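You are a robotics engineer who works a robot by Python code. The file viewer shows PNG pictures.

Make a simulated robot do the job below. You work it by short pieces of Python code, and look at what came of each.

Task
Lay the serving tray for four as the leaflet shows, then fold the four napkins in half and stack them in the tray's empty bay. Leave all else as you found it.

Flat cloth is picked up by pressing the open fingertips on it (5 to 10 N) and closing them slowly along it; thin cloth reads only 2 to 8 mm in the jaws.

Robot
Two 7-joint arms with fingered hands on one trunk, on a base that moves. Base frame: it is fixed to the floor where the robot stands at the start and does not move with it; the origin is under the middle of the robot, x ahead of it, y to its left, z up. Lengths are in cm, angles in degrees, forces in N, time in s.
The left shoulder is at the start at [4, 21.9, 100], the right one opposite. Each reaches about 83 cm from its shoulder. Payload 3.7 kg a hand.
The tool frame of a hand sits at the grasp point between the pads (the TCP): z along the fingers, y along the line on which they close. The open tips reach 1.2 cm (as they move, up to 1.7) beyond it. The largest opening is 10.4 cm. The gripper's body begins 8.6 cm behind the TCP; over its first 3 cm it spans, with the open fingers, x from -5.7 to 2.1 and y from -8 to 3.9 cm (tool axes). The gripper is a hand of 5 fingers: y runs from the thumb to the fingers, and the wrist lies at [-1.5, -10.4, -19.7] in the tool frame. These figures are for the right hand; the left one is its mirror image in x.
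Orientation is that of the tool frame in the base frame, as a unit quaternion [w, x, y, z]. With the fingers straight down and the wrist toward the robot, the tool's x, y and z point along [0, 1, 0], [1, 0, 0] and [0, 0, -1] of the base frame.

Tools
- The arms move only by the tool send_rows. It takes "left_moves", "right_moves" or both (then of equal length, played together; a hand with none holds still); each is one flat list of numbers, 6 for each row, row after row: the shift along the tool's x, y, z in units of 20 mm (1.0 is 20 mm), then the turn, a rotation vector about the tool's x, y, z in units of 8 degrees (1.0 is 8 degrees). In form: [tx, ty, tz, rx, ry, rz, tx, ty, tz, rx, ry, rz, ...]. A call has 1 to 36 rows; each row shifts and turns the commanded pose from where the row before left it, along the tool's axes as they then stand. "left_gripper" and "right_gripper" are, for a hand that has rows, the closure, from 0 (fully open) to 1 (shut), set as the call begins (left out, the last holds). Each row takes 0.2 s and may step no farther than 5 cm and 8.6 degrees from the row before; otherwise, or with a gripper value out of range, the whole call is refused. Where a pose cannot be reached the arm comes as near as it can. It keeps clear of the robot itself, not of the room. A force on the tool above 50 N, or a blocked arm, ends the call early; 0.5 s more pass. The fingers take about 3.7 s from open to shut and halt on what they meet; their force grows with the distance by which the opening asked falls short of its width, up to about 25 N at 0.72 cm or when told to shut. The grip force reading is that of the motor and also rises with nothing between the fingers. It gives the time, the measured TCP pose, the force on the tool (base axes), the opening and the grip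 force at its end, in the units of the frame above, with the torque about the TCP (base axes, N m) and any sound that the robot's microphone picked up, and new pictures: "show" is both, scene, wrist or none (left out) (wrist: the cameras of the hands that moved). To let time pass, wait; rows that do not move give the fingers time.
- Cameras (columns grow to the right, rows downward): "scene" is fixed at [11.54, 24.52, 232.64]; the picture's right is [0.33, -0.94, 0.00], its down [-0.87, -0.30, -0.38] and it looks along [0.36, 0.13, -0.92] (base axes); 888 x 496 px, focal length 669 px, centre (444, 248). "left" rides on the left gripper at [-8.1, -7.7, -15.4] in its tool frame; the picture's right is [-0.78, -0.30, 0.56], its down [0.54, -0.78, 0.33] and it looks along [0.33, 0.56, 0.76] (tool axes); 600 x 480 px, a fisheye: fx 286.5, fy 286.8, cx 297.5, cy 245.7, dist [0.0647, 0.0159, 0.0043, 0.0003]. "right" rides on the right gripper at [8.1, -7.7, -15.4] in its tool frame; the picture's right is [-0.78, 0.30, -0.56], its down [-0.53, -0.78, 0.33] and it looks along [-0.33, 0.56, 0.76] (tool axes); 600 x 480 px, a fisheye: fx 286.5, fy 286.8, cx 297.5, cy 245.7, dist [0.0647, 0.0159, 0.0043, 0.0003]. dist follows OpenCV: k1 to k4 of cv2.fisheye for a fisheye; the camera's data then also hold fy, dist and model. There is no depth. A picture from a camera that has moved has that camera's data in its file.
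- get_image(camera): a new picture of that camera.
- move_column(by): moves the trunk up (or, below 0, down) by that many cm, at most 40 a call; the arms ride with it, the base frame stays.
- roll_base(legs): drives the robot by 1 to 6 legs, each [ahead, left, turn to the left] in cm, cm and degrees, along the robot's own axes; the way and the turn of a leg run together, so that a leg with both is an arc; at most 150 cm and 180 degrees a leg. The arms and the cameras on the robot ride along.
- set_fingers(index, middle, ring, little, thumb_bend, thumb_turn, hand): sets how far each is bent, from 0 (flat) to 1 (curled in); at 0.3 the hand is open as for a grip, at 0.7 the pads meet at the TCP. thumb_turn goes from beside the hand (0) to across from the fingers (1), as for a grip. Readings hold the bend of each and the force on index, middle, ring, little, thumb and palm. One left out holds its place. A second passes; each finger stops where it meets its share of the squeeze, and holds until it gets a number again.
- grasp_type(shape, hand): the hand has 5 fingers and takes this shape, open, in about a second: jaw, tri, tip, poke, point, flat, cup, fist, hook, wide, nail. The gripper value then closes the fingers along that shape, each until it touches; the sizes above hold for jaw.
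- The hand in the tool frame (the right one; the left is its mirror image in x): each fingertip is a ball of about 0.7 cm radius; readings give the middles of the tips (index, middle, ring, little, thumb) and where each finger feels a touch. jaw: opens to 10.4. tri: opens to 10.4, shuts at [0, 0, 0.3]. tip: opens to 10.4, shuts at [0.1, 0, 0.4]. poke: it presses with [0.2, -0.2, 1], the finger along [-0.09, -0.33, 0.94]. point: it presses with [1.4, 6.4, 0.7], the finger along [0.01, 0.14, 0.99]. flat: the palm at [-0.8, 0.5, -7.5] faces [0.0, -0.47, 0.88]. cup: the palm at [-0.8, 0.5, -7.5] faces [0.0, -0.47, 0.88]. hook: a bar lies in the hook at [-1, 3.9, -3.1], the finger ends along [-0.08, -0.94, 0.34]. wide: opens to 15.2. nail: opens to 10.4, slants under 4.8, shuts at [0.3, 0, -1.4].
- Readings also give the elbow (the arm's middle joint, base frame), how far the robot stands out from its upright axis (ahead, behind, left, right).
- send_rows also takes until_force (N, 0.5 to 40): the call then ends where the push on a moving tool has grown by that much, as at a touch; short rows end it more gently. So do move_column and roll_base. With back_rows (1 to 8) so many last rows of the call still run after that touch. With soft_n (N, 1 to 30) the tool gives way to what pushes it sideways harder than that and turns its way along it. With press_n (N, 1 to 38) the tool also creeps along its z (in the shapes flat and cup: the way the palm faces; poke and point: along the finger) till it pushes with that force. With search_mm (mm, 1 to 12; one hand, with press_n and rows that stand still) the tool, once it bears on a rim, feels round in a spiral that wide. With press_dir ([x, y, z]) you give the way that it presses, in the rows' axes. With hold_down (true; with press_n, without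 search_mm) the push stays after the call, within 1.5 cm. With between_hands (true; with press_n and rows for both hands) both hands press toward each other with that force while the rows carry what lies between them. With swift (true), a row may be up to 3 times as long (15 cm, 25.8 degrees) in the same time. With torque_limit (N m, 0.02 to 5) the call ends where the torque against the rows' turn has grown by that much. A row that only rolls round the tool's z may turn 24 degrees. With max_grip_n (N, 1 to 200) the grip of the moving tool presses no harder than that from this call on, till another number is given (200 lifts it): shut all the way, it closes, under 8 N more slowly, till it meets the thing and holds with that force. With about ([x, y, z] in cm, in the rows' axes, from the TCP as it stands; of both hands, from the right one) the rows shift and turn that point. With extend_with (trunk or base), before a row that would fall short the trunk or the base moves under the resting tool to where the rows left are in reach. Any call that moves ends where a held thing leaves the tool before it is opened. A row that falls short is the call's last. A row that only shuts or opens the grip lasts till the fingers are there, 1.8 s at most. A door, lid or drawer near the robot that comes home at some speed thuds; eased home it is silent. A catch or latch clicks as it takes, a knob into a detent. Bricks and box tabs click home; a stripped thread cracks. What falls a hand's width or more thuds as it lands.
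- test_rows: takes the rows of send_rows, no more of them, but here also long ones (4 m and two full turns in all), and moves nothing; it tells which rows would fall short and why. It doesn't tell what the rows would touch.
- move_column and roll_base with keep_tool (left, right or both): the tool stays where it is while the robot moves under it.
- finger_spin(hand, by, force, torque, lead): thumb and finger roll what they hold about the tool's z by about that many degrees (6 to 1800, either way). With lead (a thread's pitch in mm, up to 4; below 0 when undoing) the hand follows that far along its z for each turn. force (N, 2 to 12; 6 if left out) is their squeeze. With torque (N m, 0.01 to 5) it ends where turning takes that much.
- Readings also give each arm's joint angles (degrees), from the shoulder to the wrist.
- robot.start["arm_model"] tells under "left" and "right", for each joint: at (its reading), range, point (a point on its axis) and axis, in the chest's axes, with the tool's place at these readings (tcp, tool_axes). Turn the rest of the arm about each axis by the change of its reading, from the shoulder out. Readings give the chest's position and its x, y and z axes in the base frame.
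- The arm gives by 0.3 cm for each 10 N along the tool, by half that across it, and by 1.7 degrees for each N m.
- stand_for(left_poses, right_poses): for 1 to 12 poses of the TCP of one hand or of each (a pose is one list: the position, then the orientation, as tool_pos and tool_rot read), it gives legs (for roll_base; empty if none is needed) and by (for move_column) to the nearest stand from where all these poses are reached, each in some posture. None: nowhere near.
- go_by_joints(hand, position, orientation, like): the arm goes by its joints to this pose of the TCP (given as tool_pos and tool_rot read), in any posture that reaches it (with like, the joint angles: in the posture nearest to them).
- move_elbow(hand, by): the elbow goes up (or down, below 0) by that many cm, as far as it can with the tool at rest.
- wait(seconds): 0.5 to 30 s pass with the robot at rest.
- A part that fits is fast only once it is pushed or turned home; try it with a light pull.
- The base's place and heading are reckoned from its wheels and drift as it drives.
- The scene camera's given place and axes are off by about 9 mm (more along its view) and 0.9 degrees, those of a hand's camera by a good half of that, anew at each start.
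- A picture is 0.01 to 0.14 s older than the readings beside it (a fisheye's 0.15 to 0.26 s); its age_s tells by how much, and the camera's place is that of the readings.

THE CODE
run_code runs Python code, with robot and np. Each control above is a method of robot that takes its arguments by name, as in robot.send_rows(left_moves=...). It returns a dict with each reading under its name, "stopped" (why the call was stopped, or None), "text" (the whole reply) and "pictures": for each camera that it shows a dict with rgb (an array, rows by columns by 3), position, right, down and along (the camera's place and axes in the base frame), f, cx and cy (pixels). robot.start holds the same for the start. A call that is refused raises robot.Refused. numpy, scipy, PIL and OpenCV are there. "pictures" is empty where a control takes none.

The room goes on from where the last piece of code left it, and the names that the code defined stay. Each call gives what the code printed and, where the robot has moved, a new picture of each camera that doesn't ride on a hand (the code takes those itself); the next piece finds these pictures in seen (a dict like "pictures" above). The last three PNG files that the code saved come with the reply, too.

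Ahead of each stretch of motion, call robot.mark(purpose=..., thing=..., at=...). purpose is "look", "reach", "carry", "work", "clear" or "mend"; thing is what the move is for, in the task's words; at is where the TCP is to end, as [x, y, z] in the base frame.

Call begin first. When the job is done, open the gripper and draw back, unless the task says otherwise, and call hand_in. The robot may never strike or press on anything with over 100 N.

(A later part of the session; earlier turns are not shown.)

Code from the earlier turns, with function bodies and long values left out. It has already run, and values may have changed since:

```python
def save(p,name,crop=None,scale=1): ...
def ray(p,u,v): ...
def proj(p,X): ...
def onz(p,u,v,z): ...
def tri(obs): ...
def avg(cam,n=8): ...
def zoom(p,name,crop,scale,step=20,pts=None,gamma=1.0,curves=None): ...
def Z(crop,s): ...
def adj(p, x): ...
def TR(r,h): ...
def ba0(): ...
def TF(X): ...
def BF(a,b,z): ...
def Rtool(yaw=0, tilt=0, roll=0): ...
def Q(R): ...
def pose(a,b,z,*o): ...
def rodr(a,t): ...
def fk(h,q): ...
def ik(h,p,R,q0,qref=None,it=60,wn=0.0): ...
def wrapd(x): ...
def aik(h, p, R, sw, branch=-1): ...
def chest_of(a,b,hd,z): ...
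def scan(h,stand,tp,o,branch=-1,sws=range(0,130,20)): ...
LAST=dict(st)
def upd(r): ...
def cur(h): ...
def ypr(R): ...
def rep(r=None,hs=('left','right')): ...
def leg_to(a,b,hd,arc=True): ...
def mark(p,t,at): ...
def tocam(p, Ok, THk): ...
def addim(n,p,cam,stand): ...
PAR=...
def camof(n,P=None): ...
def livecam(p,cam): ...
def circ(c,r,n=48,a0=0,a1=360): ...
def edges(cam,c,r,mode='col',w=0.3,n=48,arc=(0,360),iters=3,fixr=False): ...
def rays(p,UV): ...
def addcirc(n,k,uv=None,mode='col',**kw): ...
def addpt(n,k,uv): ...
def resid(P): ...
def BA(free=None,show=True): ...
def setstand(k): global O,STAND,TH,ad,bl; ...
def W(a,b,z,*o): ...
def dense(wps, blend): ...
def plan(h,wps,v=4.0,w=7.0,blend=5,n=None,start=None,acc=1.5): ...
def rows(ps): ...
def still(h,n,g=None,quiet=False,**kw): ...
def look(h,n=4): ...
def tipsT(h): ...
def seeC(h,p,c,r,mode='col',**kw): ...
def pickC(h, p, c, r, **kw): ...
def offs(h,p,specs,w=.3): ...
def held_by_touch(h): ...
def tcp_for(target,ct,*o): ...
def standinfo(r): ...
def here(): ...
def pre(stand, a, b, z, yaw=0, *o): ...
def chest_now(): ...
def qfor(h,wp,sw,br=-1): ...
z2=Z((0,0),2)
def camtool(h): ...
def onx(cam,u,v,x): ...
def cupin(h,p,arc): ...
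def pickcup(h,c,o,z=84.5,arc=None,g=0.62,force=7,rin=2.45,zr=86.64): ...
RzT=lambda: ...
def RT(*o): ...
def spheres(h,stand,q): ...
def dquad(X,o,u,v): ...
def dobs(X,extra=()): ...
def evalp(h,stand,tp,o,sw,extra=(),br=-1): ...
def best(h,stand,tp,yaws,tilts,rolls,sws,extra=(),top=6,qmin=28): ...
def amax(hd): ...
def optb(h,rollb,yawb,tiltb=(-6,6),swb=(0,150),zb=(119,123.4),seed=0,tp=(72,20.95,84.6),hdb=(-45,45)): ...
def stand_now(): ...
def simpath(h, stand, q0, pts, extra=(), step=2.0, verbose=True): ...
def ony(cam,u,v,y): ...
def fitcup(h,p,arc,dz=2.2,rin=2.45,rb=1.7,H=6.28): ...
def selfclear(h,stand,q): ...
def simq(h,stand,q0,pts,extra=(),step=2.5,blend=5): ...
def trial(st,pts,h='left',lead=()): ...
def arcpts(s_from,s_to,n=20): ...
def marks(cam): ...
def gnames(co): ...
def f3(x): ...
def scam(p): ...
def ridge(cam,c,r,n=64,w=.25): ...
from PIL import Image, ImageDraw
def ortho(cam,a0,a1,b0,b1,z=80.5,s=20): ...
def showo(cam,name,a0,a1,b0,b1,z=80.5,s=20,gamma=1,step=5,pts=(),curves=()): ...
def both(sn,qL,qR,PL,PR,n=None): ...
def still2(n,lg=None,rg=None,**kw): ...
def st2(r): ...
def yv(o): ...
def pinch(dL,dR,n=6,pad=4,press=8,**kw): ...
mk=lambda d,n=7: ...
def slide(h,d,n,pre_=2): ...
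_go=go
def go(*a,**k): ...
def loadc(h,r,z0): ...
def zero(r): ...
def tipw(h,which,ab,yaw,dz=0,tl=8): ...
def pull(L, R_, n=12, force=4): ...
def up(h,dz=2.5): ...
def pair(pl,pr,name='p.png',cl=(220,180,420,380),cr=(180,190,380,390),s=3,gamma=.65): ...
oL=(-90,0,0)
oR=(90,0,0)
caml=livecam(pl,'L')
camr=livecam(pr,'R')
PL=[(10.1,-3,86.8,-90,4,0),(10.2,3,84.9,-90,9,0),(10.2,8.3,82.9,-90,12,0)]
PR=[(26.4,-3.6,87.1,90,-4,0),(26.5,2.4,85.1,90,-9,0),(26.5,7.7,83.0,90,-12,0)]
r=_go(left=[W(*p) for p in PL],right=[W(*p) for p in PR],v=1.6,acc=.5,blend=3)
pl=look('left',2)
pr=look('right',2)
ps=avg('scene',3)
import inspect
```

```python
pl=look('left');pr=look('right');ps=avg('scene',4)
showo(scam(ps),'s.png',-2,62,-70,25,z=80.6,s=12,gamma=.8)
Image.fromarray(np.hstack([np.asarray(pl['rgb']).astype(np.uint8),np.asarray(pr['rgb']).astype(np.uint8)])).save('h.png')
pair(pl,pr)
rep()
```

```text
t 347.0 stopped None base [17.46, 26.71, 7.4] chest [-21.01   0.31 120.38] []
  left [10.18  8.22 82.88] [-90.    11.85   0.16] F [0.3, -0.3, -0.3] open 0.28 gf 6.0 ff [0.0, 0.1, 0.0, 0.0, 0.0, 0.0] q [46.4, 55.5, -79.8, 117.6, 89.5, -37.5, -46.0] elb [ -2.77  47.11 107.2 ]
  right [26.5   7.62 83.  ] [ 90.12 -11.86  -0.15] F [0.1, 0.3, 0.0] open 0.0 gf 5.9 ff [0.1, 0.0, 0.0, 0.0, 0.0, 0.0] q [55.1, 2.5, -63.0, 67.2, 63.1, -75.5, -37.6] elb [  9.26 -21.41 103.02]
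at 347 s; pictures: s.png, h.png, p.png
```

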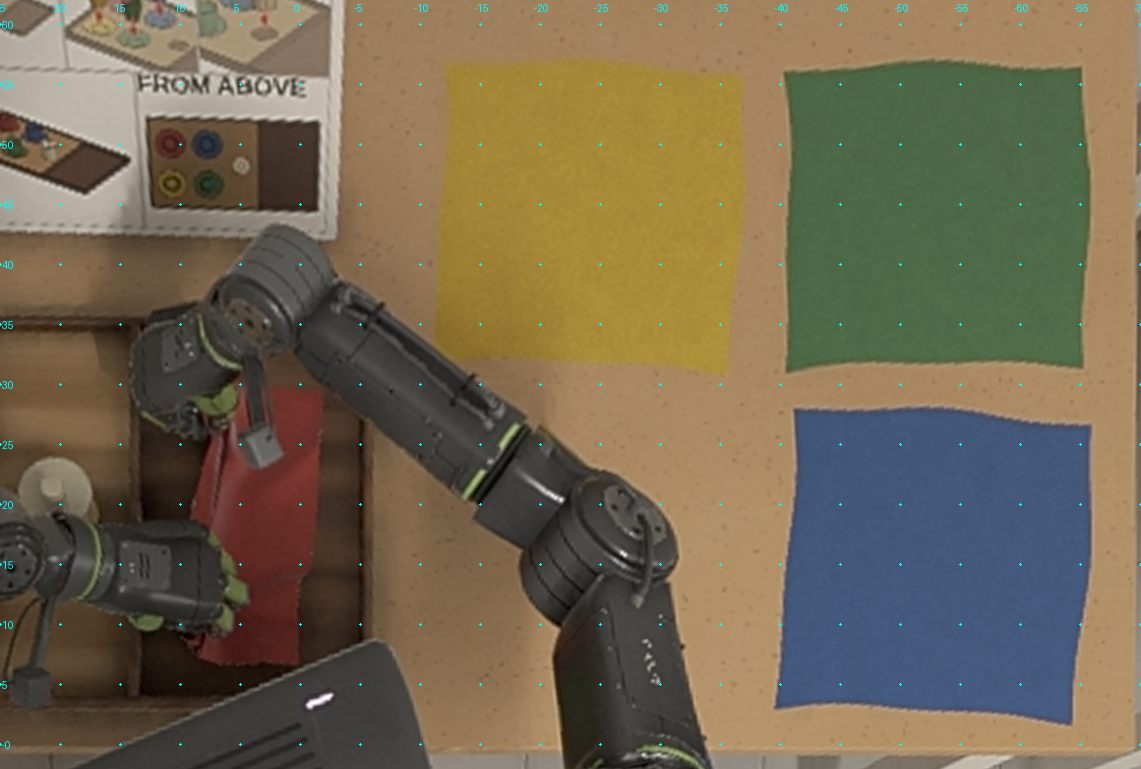

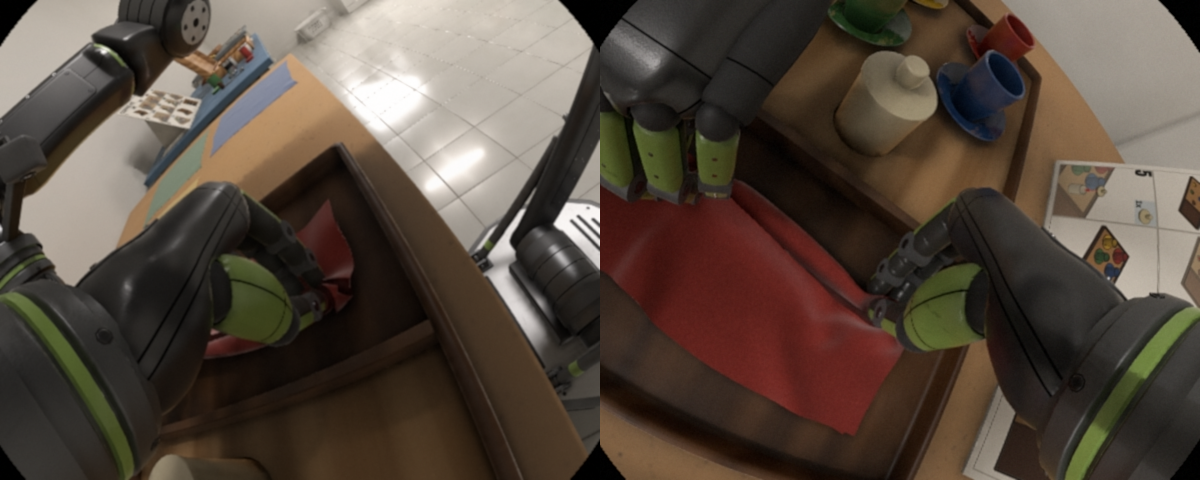

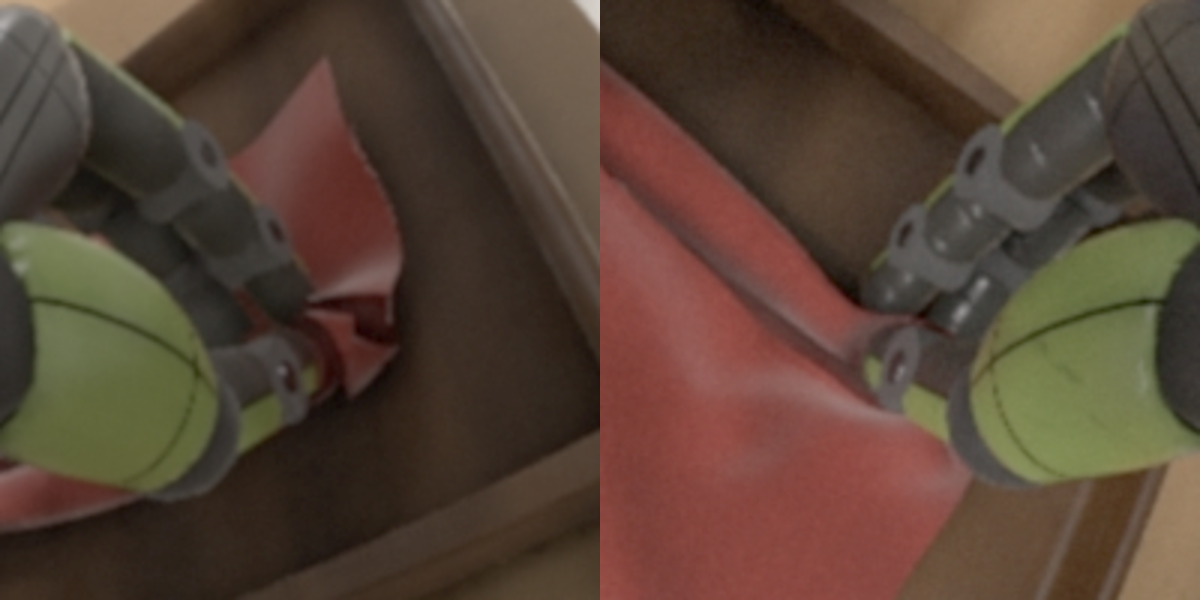

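```python
mark('clear','red napkin',(10.2,9.3,88))
r=go(left=[W(10.2,8.5,82.6,-90,12,0)],right=[W(26.5,7.9,82.7,90,-12,0)],lg=.76,rg=.76,n=2,pad=4,max_grip_n=200)
pl=look('left');pr=look('right');pair(pl,pr)
```

```text
t 348.3 stopped None base [17.46, 26.71, 7.4] chest [-21.01   0.32 120.38] []
  left [10.14  8.51 82.62] [-90.    11.85   0.16] F [0.1, -0.3, -0.2] open 2.42 gf 0.0 ff [0.0, 0.2, 0.1, 0.0, 0.0, 0.0] q [46.0, 55.8, -79.7, 117.2, 90.1, -37.3, -47.0] elb [ -2.95  47.22 107.19]
  right [26.48  7.95 82.69] [ 89.66 -11.96  -0.07] F [0.2, 0.2, -0.3] open 2.48 gf 0.1 ff [0.0, 0.0, 0.0, 0.1, 0.1, 0.0] q [54.9, 2.0, -63.1, 66.5, 62.6, -75.0, -37.2] elb [  9.2  -21.1  102.88]
at 348 s; pictures: scene, p.png
```

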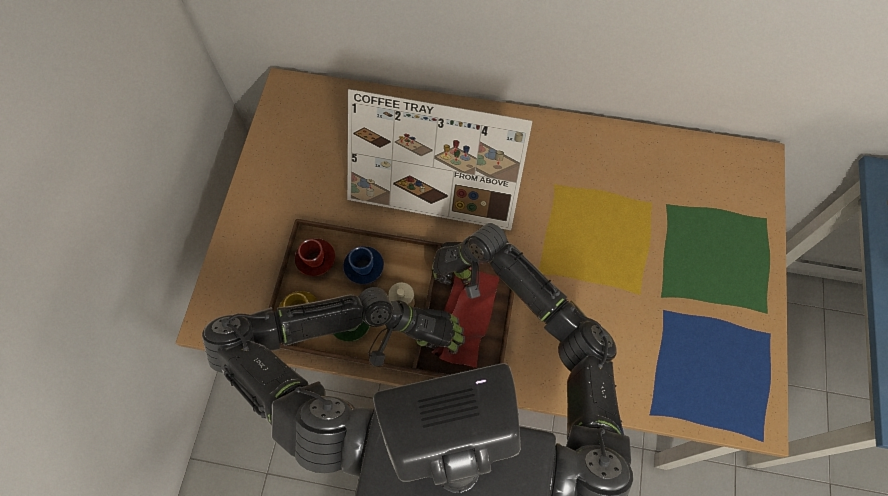

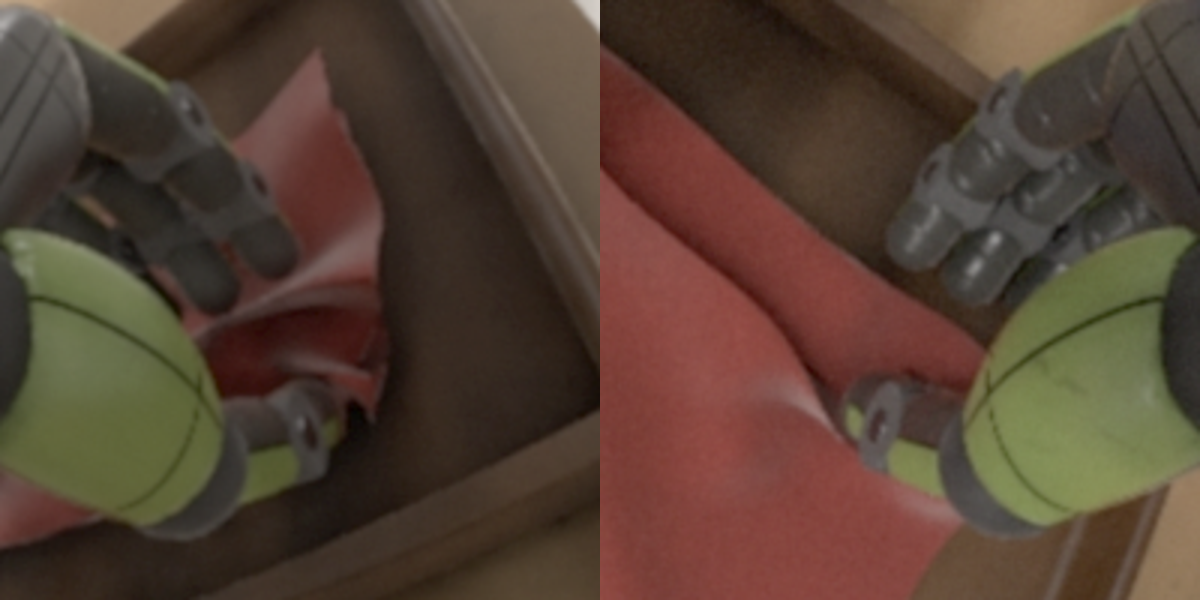

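```python
mark('clear','red napkin',(11,7,92))
r=go(left=[W(10.2,8.9,85.5,-90,10,0),W(11,7,92,-90,4,0)],right=[W(26.5,8.3,85.5,90,-10,0),W(27.5,6,92,90,-4,0)],v=2.5,blend=2)
pl=look('left');pr=look('right');ps=avg('scene',4)
showo(scam(ps),'s.png',-2,40,-15,25,z=81.2,s=20,gamma=.7)
Image.fromarray(np.hstack([(255*(np.asarray(p['rgb'])/255.)**.7).astype(np.uint8) for p in (pl,pr)])).save('h.png')
showo(livecam(pr,'R'),'r.png',0,36,-8,16,z=81.2,s=25,gamma=.7)
```

```text
t 350.0 stopped None base [17.46, 26.71, 7.4] chest [-20.97   0.28 120.41] []
  left [11.07  7.   92.01] [-90.12   4.47  -0.17] F [0.1, 0.0, -0.4] open 2.42 gf 0.0 ff [0.0, 0.1, 0.0, 0.0, 0.0, 0.0] q [61.4, 52.5, -77.3, 126.1, 85.5, -52.9, -23.5] elb [  1.3   45.96 110.9 ]
  right [27.55  6.04 92.05] [90.22 -4.13  0.04] F [0.1, 0.5, -0.3] open 2.48 gf 0.0 ff [0.0, 0.0, 0.0, 0.0, 0.0, 0.0] q [58.7, 7.9, -54.8, 76.6, 70.5, -80.9, -36.4] elb [ 10.35 -24.58 105.  ]
at 350 s; pictures: scene, s.png, h.png, r.png
```

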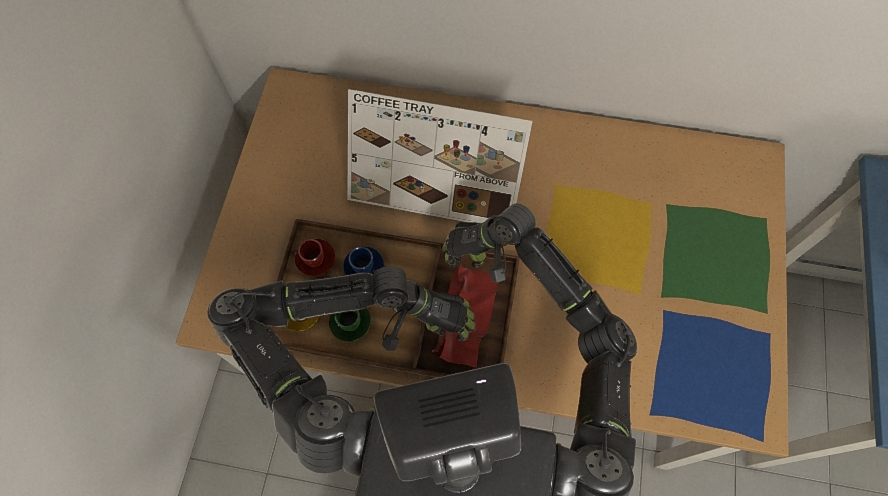

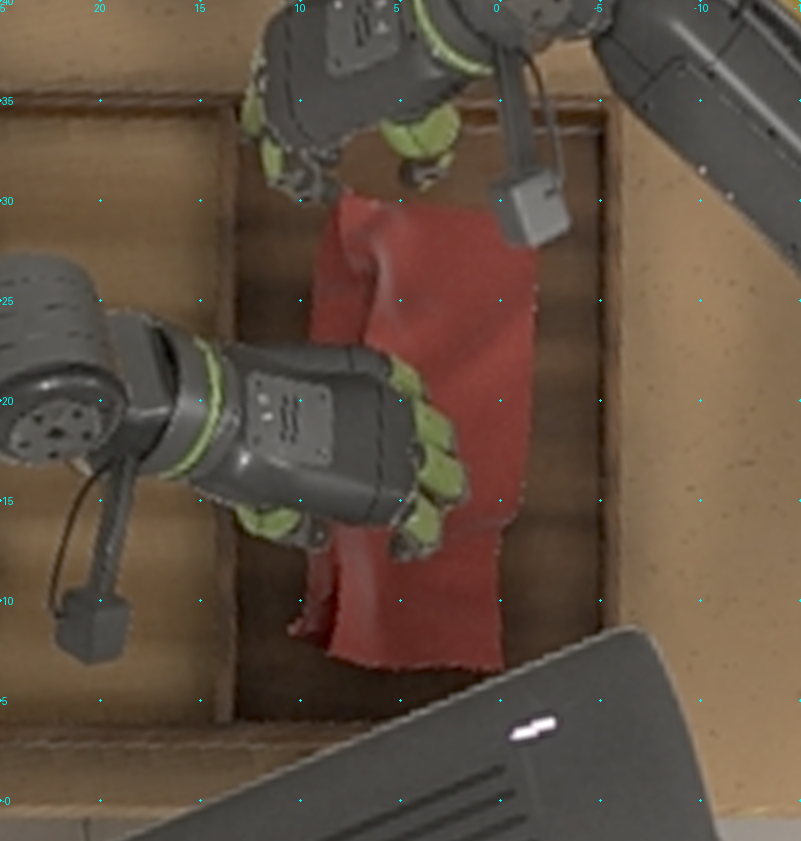

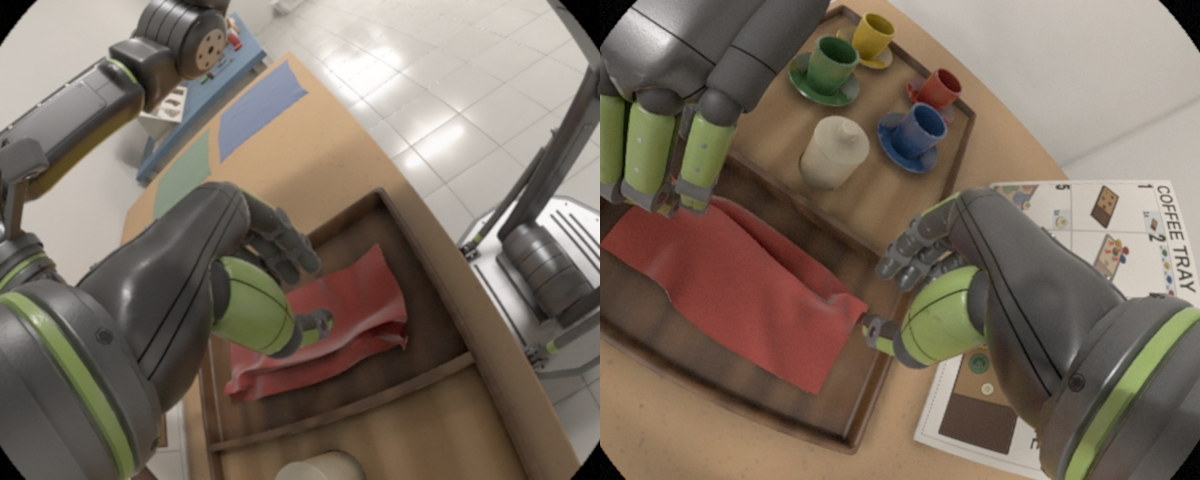

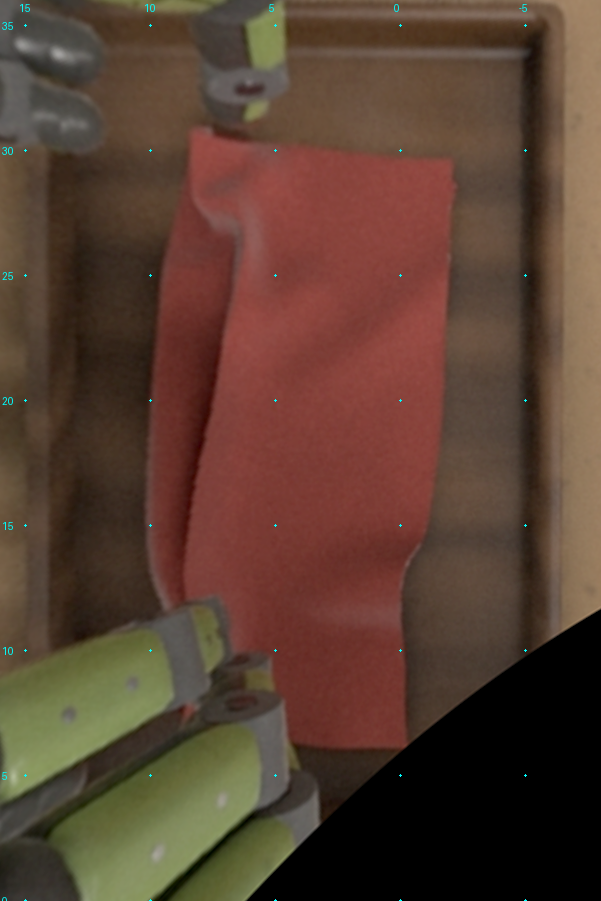

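```python
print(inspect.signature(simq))
qL=np.array(LAST['left_joint angles']);qR=np.array(LAST['right_joint angles'])
sn=stand_now();print(sn,here())
for S in [(-6,-12,0),(-8,-12,0),(-10,-14,0),(-8,-16,0),(-8,-10,0)]:
    print(S)
    a=pre(S,35.8,-24.6,86,-92.5,0,0);b=pre(S,52.8,-23.5,86,87.5,0,0)
    print(np.round(a,1),np.round(b,1))
    try:
        q1,q2=both(sn,qL,qR,[(11.07,7,92,-90,4,0),(a[0],a[1],92,*a[3:]),a],[(27.5,6,92,90,-4,0),(b[0],b[1],92,*b[3:]),b])
        s2=(S[0]+.4,S[1],0,sn[3])
        q3,q4=both(s2,q1,q2,[(35.8,-24.6,86,-92.5,0,0),(35.8,-24.6,81.3,-92.5,0,0)],[(52.8,-23.5,86,87.5,0,0),(52.8,-23.5,81.3,87.5,0,0)])
        q3,q4=both(s2,q3,q4,[(35.8,-24.6,81.3,-92.5,0,0),(35.2,-24.6,96,-92.5,0,0)],[(52.8,-23.5,81.3,87.5,0,0),(53.4,-23.5,96,87.5,0,0)])
    except Exception as e:
        import traceback;traceback.print_exc();break
```

```text
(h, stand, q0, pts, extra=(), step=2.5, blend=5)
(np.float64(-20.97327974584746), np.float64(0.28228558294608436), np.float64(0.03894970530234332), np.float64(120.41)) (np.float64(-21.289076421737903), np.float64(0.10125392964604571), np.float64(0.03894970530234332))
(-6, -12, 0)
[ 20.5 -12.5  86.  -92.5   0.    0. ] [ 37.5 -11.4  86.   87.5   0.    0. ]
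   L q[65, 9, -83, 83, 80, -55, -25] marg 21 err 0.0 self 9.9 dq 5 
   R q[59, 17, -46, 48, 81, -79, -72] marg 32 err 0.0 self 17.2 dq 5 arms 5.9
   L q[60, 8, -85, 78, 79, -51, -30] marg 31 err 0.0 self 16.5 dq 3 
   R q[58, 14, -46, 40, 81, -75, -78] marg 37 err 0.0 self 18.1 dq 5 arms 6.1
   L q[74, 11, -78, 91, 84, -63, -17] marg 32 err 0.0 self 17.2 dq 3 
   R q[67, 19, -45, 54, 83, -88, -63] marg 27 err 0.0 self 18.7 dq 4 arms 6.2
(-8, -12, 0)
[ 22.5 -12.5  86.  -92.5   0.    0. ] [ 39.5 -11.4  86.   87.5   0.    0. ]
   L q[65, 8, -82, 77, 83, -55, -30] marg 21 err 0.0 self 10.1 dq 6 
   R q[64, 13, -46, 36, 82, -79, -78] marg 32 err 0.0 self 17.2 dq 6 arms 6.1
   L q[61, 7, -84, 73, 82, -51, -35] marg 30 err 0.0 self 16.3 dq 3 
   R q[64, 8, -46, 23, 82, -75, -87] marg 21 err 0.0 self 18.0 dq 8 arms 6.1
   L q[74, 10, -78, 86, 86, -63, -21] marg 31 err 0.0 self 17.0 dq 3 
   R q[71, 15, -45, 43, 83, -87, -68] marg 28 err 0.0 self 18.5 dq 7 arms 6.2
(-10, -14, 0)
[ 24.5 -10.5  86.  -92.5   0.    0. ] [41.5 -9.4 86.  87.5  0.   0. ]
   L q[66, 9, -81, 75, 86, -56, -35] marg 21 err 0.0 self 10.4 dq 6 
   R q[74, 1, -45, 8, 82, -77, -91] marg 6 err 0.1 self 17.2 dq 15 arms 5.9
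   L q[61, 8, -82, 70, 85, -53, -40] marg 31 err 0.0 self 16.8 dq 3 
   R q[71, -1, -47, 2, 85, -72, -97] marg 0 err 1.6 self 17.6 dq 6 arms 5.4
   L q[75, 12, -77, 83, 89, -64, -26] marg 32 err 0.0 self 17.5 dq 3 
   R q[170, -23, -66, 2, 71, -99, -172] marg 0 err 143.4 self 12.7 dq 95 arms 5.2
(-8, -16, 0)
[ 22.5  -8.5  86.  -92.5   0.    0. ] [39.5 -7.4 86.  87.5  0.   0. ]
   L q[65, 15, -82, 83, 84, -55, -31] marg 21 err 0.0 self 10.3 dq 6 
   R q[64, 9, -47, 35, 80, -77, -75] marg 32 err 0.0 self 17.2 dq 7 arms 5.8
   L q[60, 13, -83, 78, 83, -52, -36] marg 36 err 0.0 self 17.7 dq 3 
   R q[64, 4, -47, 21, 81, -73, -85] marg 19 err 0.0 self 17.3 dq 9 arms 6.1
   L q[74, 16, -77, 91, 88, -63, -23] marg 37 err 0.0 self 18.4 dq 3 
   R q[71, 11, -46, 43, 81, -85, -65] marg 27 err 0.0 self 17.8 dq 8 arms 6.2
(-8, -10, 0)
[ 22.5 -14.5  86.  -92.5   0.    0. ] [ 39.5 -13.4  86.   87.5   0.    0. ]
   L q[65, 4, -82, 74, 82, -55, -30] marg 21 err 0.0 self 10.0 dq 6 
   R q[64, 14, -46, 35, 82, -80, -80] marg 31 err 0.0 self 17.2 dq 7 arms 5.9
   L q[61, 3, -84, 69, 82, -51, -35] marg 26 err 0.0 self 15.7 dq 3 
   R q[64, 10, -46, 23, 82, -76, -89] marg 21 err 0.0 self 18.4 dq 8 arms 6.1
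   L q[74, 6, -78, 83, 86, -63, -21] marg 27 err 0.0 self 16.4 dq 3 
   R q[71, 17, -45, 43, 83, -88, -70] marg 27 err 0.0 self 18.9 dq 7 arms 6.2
at 350 s; pictures: none, as the robot has not moved
```

```python
S=(-6,-12,0)
a=pre(S,35.8,-24.6,85,-92.5,0,0);b=pre(S,52.8,-23.5,85,87.5,0,0)
mark('reach','yellow napkin',(35.8,-24.6,85))
r=go(left=[W(16,-4,91,-91,2,0),W(*a)],right=[W(32,-6,91,89,-2,0),W(*b)],lg=.42,rg=.42,v=3.5,blend=6)
r=upd(robot.roll_base(legs=[leg_to(*S)]));rep(r)
pl=look('left');pr=look('right');ps=avg('scene',4)
showo(livecam(pl,'L'),'l.png',26,62,-42,-6,z=80.1,s=22,gamma=.8,pts=[TF(cur('left')[0]),TF(cur('right')[0])])
showo(livecam(pr,'R'),'r.png',26,62,-42,-6,z=80.25,s=22,gamma=.8,pts=[TF(cur('left')[0]),TF(cur('right')[0])])
Image.fromarray(np.hstack([(255*(np.asarray(p['rgb'])/255.)**.8).astype(np.uint8) for p in (pl,pr)])).save('h.png')
```

```text
t 353.0 stopped None base [17.46, 26.7, 7.4] chest [-20.9    0.06 120.43] []
  left [ 20.5  -12.35  84.87] [-92.55  -0.22   0.12] F [0.0, 0.1, -0.2] open 5.92 gf 0.2 ff [0.0, 0.0, 0.1, 0.0, 0.0, 0.0] q [63.6, 9.3, -83.5, 82.0, 79.1, -54.1, -26.1] elb [ 11.15  25.25 106.59]
  right [ 37.53 -11.34  84.88] [87.57  0.01  0.23] F [0.1, 0.5, -0.1] open 5.88 gf 0.1 ff [0.0, 0.0, 0.0, 0.0, 0.0, 0.0] q [59.6, 16.3, -47.0, 45.6, 81.9, -78.4, -73.4] elb [  9.96 -29.24 106.1 ]
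t 355.2 stopped None base [33.87, 16.98, 7.2] chest [ -5.87 -12.03 120.43] []
  left [ 35.52 -24.57  84.92] [-92.66  -0.36  -0.33] F [-0.1, 0.1, 0.0] open 5.92 gf 0.0 ff [0.1, 0.0, 0.0, 0.0, 0.0, 0.1] q [63.7, 9.1, -83.4, 81.6, 79.4, -54.4, -26.2] elb [ 26.29  12.89 106.69]
  right [ 52.52 -23.55  84.9 ] [87.45  0.01  0.34] F [0.1, 0.5, 0.0] open 5.88 gf 0.1 ff [0.0, 0.0, 0.1, 0.1, 0.0, 0.0] q [59.6, 16.3, -47.0, 45.7, 81.9, -78.4, -73.4] elb [ 24.9  -41.44 106.09]
at 355 s; pictures: scene, l.png, r.png, h.png
```

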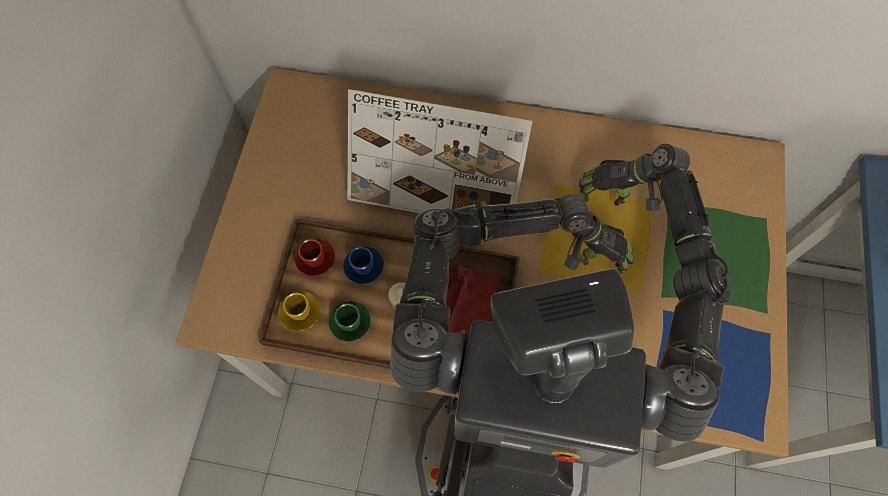

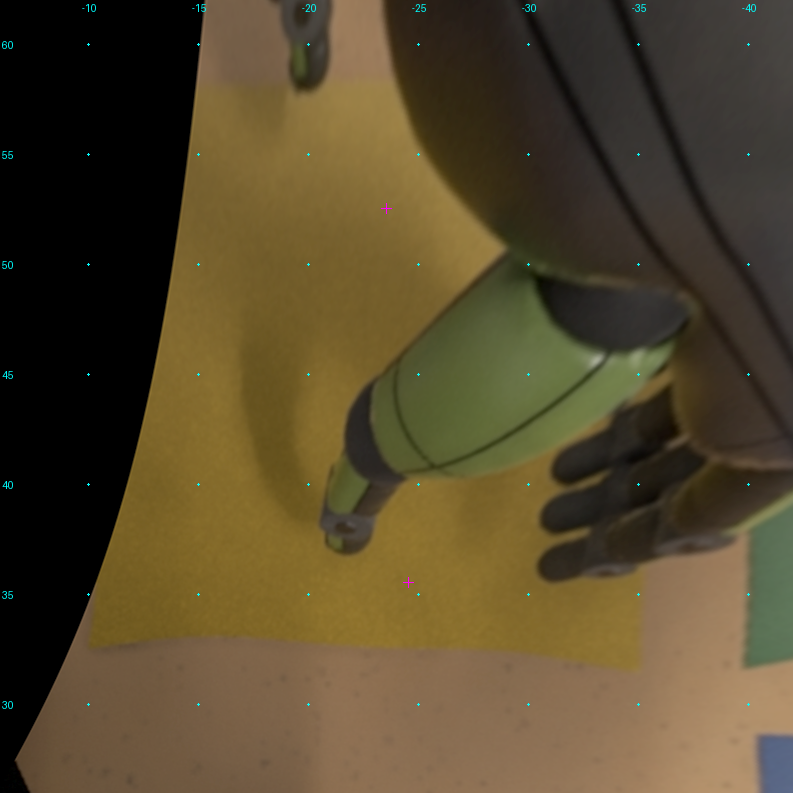

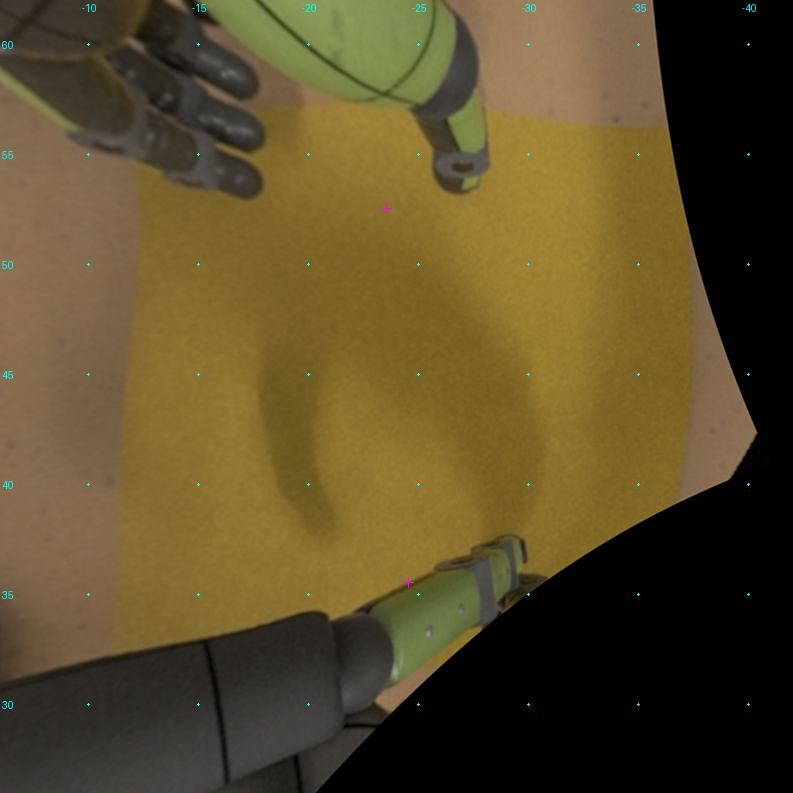

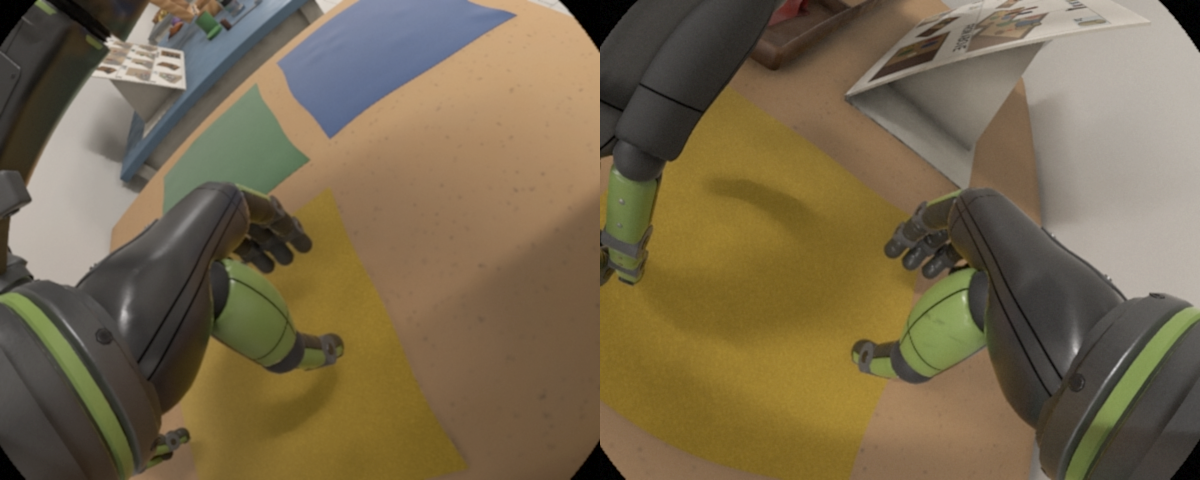

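```python
Z0=zero(r)
mark('reach','yellow napkin',(36.6,-23.7,81.2))
r=go(left=[W(36.6,-23.7,82.6,-92.5,.3,0),W(36.6,-23.7,81.4,-92.5,.3,0)],right=[W(53.2,-23.8,82.6,87.5,.3,0),W(53.2,-23.8,81.4,87.5,.3,0)],v=1.2,acc=.5,blend=1)
mark('work','yellow napkin',(36.6,-23.7,81.0))
r=still2(3,press_n=8);st2(r)
for h in('left','right'): print(h,loadc(h,r,Z0))
pl=look('left');pr=look('right');pair(pl,pr)
```

```text
t 356.9 stopped None base [33.86, 16.98, 7.2] chest [ -5.91 -12.01 120.43] []
  left [ 36.59 -23.68  81.41] [-92.78   0.11  -0.23] F [0.0, 0.0, 0.0] open 5.92 gf 0.0 ff [0.0, 0.0, 0.1, 0.0, 0.1, 0.0] q [60.2, 9.0, -83.3, 76.2, 80.5, -52.0, -33.3] elb [ 25.38  12.91 105.01]
  right [ 53.24 -23.78  81.39] [87.45  0.11 -0.12] F [0.3, 0.1, 0.2] open 5.88 gf 0.1 ff [0.0, 0.0, 0.0, 0.0, 0.1, 0.1] q [59.9, 12.4, -46.5, 34.6, 81.7, -75.5, -81.6] elb [ 25.38 -39.32 106.  ]
t 358.0 stopped None base [33.86, 16.98, 7.2] chest [ -6.15 -11.95 120.46] []
  left [ 36.63 -23.76  81.33] [-92.32   0.02   0.34] F [-0.7, 0.5, 9.3] open 6.02 gf 0.2 ff [0.0, 0.0, 0.0, 0.0, 0.3, 0.0] q [60.2, 8.7, -83.4, 75.8, 79.9, -51.6, -32.9] elb [ 25.36  12.73 105.01]
  right [ 53.24 -23.66  81.23] [87.45  0.33 -0.36] F [-0.9, -0.3, 9.6] open 5.92 gf 0.1 ff [0.0, 0.0, 0.0, 0.0, 0.0, 0.1] q [60.1, 11.7, -46.3, 32.7, 81.8, -75.0, -82.9] elb [ 25.45 -38.92 106.11]
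left [None, None, None, None, [-0.35, -4.42, 1.1]] [0.28, 0.0, 0.06] [[-0.61, 3.66, 0.39], [1.06, 3.76, 0.39], [2.62, 3.76, 0.02], [4.21, 3.89, -1.22], [0.01, -3.87, 0.32]] [-0.22, 0.53, 6.76]
right None [-0.13, -0.01, 0.02] [[0.52, 3.66, 0.36], [-1.01, 3.65, 0.46], [-2.63, 3.81, 0.0], [-4.4, 3.98, -1.25], [0.03, -3.89, 0.26]] [0.02, -0.15, 5.84]
left (np.float64(-2.7346356221486876), array([-0.51, -0.45, -9.3 ]))
right (np.float64(-0.5649004205734411), array([ 1.  , -0.66, -9.61]))
at 358 s; pictures: scene, p.png
```

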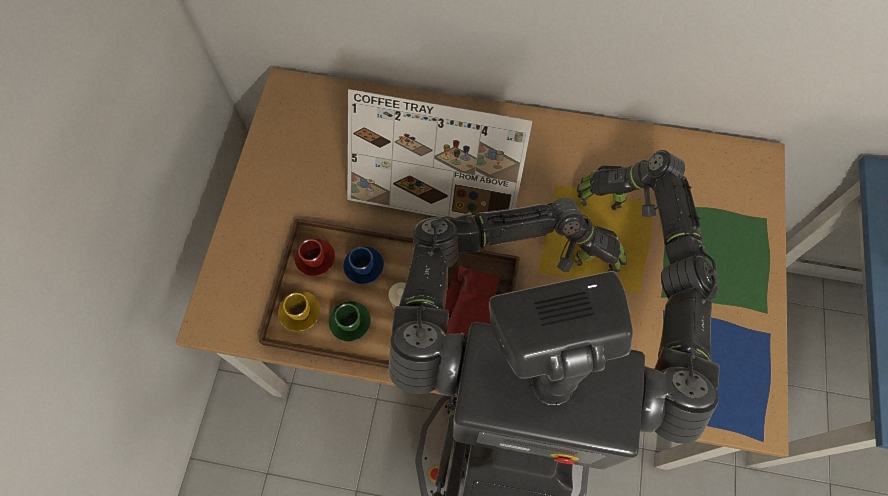

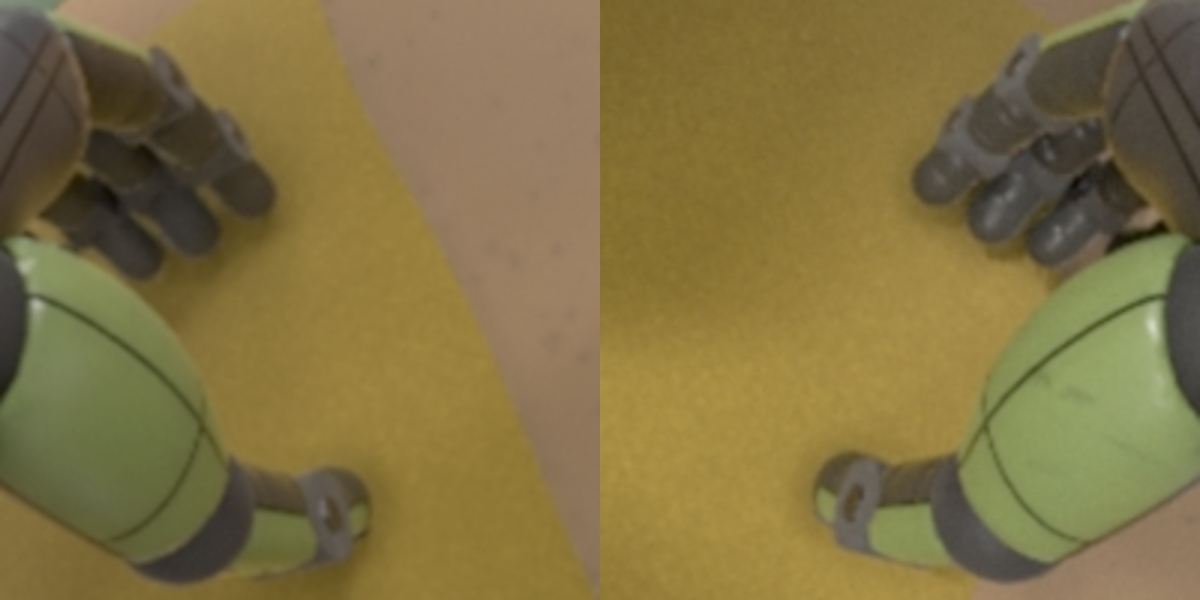

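```python
r=upd(robot.send_rows(left_moves=[0.]*18,right_moves=[0,0,0,-.4/8,0,0]+[0.]*12,press_n=8));rep(r);st2(r)
for h in('left','right'): print(h,loadc(h,r,Z0))
```

```text
t 359.1 stopped None base [33.86, 16.98, 7.2] chest [ -6.14 -11.96 120.46] []
  left [ 36.6  -23.76  81.38] [-92.32   0.02   0.34] F [-0.8, 0.6, 9.8] open 6.26 gf 9.7 ff [0.0, 0.0, 0.1, 0.0, 0.8, 0.0] q [60.2, 8.8, -83.4, 76.0, 79.7, -51.7, -32.7] elb [ 25.36  12.73 105.01]
  right [ 53.27 -23.8   81.24] [87.34  0.1  -0.35] F [-0.3, -1.6, 7.3] open 5.42 gf 1.5 ff [0.0, 0.1, 0.0, 0.0, 0.0, 0.0] q [60.2, 11.7, -46.3, 32.7, 81.7, -75.1, -82.7] elb [ 25.53 -39.03 106.1 ]
left [None, None, None, None, [-0.36, -4.44, 1.23]] [0.42, 0.03, 0.05] [[-0.61, 3.66, 0.39], [1.04, 3.84, 0.41], [2.72, 3.62, -0.01], [4.28, 3.72, -1.22], [0.01, -3.87, 0.32]] [-0.87, 1.16, 8.65]
right None [-0.11, 0.03, 0.05] [[0.58, 3.19, 0.35], [-1.11, 3.4, 0.42], [-2.72, 3.0, 0.09], [-4.26, 3.18, -1.33], [0.1, -3.74, 0.4]] [-0.42, -1.6, 8.32]
left (np.float64(-4.031604086444581), array([-0.59, -0.56, -9.8 ]))
right (np.float64(-0.2132699643028989), array([ 0.53, -2.05, -7.31]))
at 359 s; pictures: scene
```

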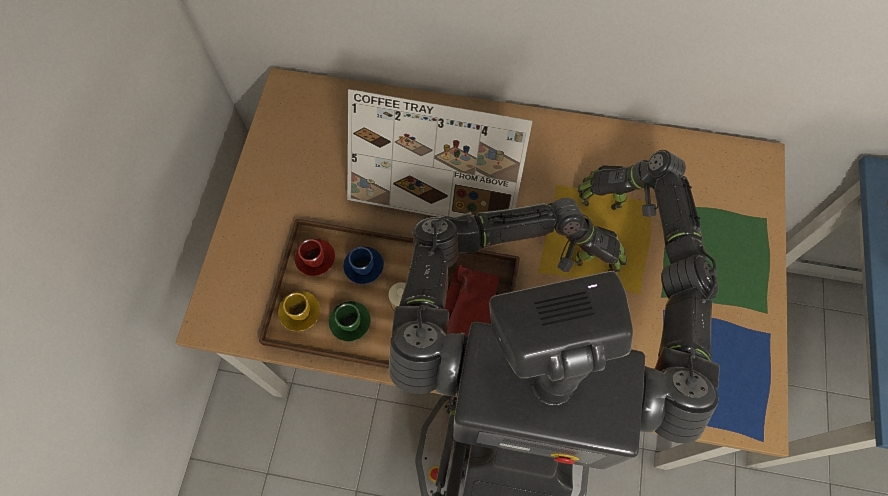

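```python
print(r['text'])
pl=look('left');pr=look('right');pair(pl,pr)
```

```text
time: 359.1
left_tool_pos: [77.93, 10.46, 81.38]
left_tool_rot: [0.0, 0.999, 0.044, 0.003]
left_wrist_force: [-0.8, 0.6, 9.8]
left_mean force: [-0.87, 1.16, 8.65]
left_torque: [0.42, 0.03, 0.05]
left_opening: 6.26
left_grasp_force: 9.7
left_shape: jaw
left_bend: [0.47, 0.47, 0.48, 0.49, 0.45, 1.0]
left_finger forces: [0.0, 0.0, 0.1, 0.0, 0.8, 0.0]
left_fingertips: [[-0.61, 3.66, 0.39], [1.04, 3.84, 0.41], [2.72, 3.62, -0.01], [4.28, 3.72, -1.22], [0.01, -3.87, 0.32]]
left_touch: [-, -, -, -, [-0.36, -4.44, 1.23]]
left_joint angles: [60.2, 8.8, -83.4, 76.0, 79.7, -51.7, -32.7]
left_elbow: [62.11, 45.21, 105.01]
right_tool_pos: [94.47, 12.56, 81.24]
right_tool_rot: [0.003, -0.041, 0.999, 0.001]
right_wrist_force: [-0.3, -1.6, 7.3]
right_mean force: [-0.42, -1.6, 8.32]
right_torque: [-0.11, 0.03, 0.05]
right_opening: 5.42
right_grasp_force: 1.5
right_shape: jaw
right_bend: [0.51, 0.49, 0.53, 0.53, 0.48, 1.0]
right_finger forces: [0.0, 0.1, 0.0, 0.0, 0.0, 0.0]
right_fingertips: [[0.58, 3.19, 0.35], [-1.11, 3.4, 0.42], [-2.72, 3.0, 0.09], [-4.26, 3.18, -1.33], [0.1, -3.74, 0.4]]
right_joint angles: [60.2, 11.7, -46.3, 32.7, 81.7, -75.1, -82.7]
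right_elbow: [68.91, -6.1, 106.1]
left joints allow a turn about the tool's z of: [60.0, -120.0]
right joints allow a turn about the tool's z of: [110.0, 0.0]
trunk travel left (down, up): [-44.2, 3.0]
robot x, y, heading: [33.86, 16.98, 7.2]
stands out: [66.0, 31.0, 31.0, 34.0]
chest position: [34.03, 16.69, 120.46]
chest axes: [[0.9922, 0.1243, -0.0012], [-0.1243, 0.9922, 0.0004], [0.0013, -0.0002, 1.0]]
at 359 s; pictures: p.png
```

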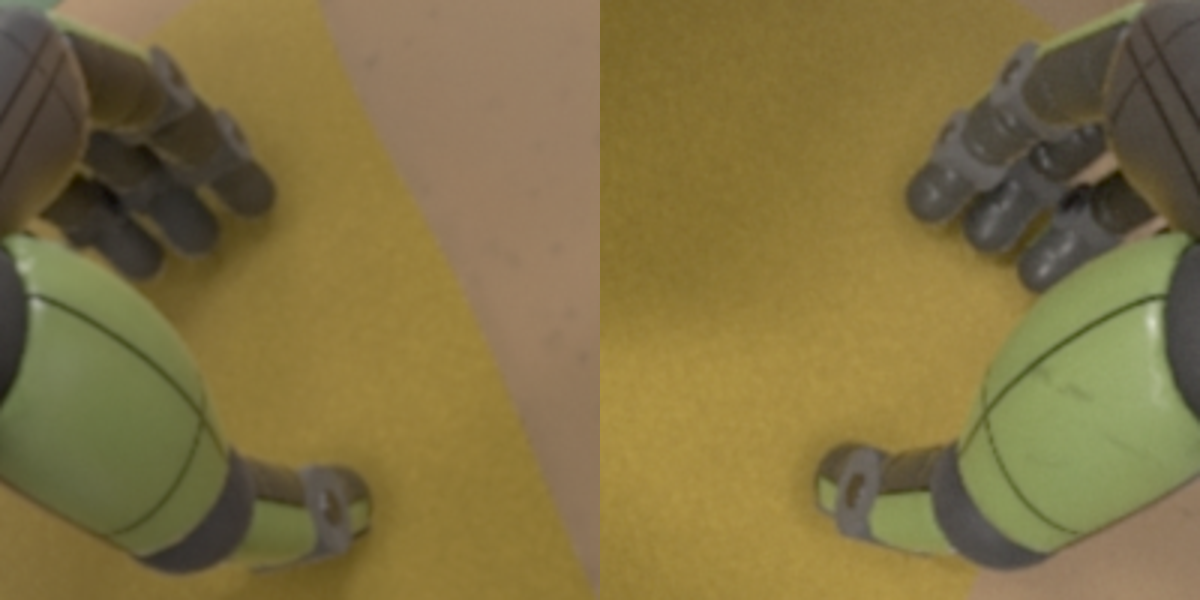

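```python
r=upd(robot.send_rows(left_moves=[0,0,0,.15/8,0,0]+[0.]*18,right_moves=[0,0,0,-.35/8,0,0]+[0.]*18,left_gripper=.72,right_gripper=.72,press_n=8,max_grip_n=200));rep(r);st2(r)
for h in('left','right'): print(h,loadc(h,r,Z0))
pl=look('left');pr=look('right');pair(pl,pr)
Image.fromarray(np.hstack([(255*(np.asarray(p['rgb'])/255.)**.8).astype(np.uint8) for p in (pl,pr)])).save('h.png')
```

```text
t 360.5 stopped None base [33.86, 16.98, 7.2] chest [ -6.12 -11.96 120.46] []
  left [ 36.55 -23.92  81.23] [-92.43   0.81   0.19] F [0.4, -3.3, 8.0] open 1.65 gf 2.4 ff [0.0, 0.0, 0.0, 0.0, 0.9, 0.1] q [59.7, 8.8, -83.1, 75.8, 80.2, -51.1, -33.6] elb [ 25.25  12.75 104.69]
  right [ 53.26 -23.51  81.03] [87.34  1.14 -0.28] F [-1.4, 2.0, 7.5] open 1.68 gf 3.3 ff [0.6, 0.0, 0.0, 0.1, 0.0, 0.0] q [60.1, 11.3, -45.7, 31.7, 82.3, -74.9, -83.9] elb [ 25.46 -38.72 106.1 ]
left [None, None, None, None, [-0.39, -1.08, 1.05]] [-0.06, -0.04, -0.02] [[-0.67, 1.13, 0.25], [1.07, 1.48, 0.29], [2.73, 1.07, 0.08], [4.29, 1.28, -1.22], [-0.09, -0.91, 0.14]] [0.32, -1.83, 5.49]
right [[1.03, 1.05, 0.99], None, None, None, None] [0.01, 0.03, 0.03] [[0.56, 1.13, 0.21], [-1.03, 1.15, 0.24], [-2.68, 1.1, 0.14], [-4.24, 1.27, -1.23], [0.14, -0.74, 0.0]] [-0.32, 1.02, 4.85]
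left (np.float64(0.5563974399446558), array([ 0.23,  3.54, -7.95]))
right (np.float64(0.8288427590982819), array([ 1.34,  1.77, -7.47]))
at 360 s; pictures: scene, p.png, h.png
```

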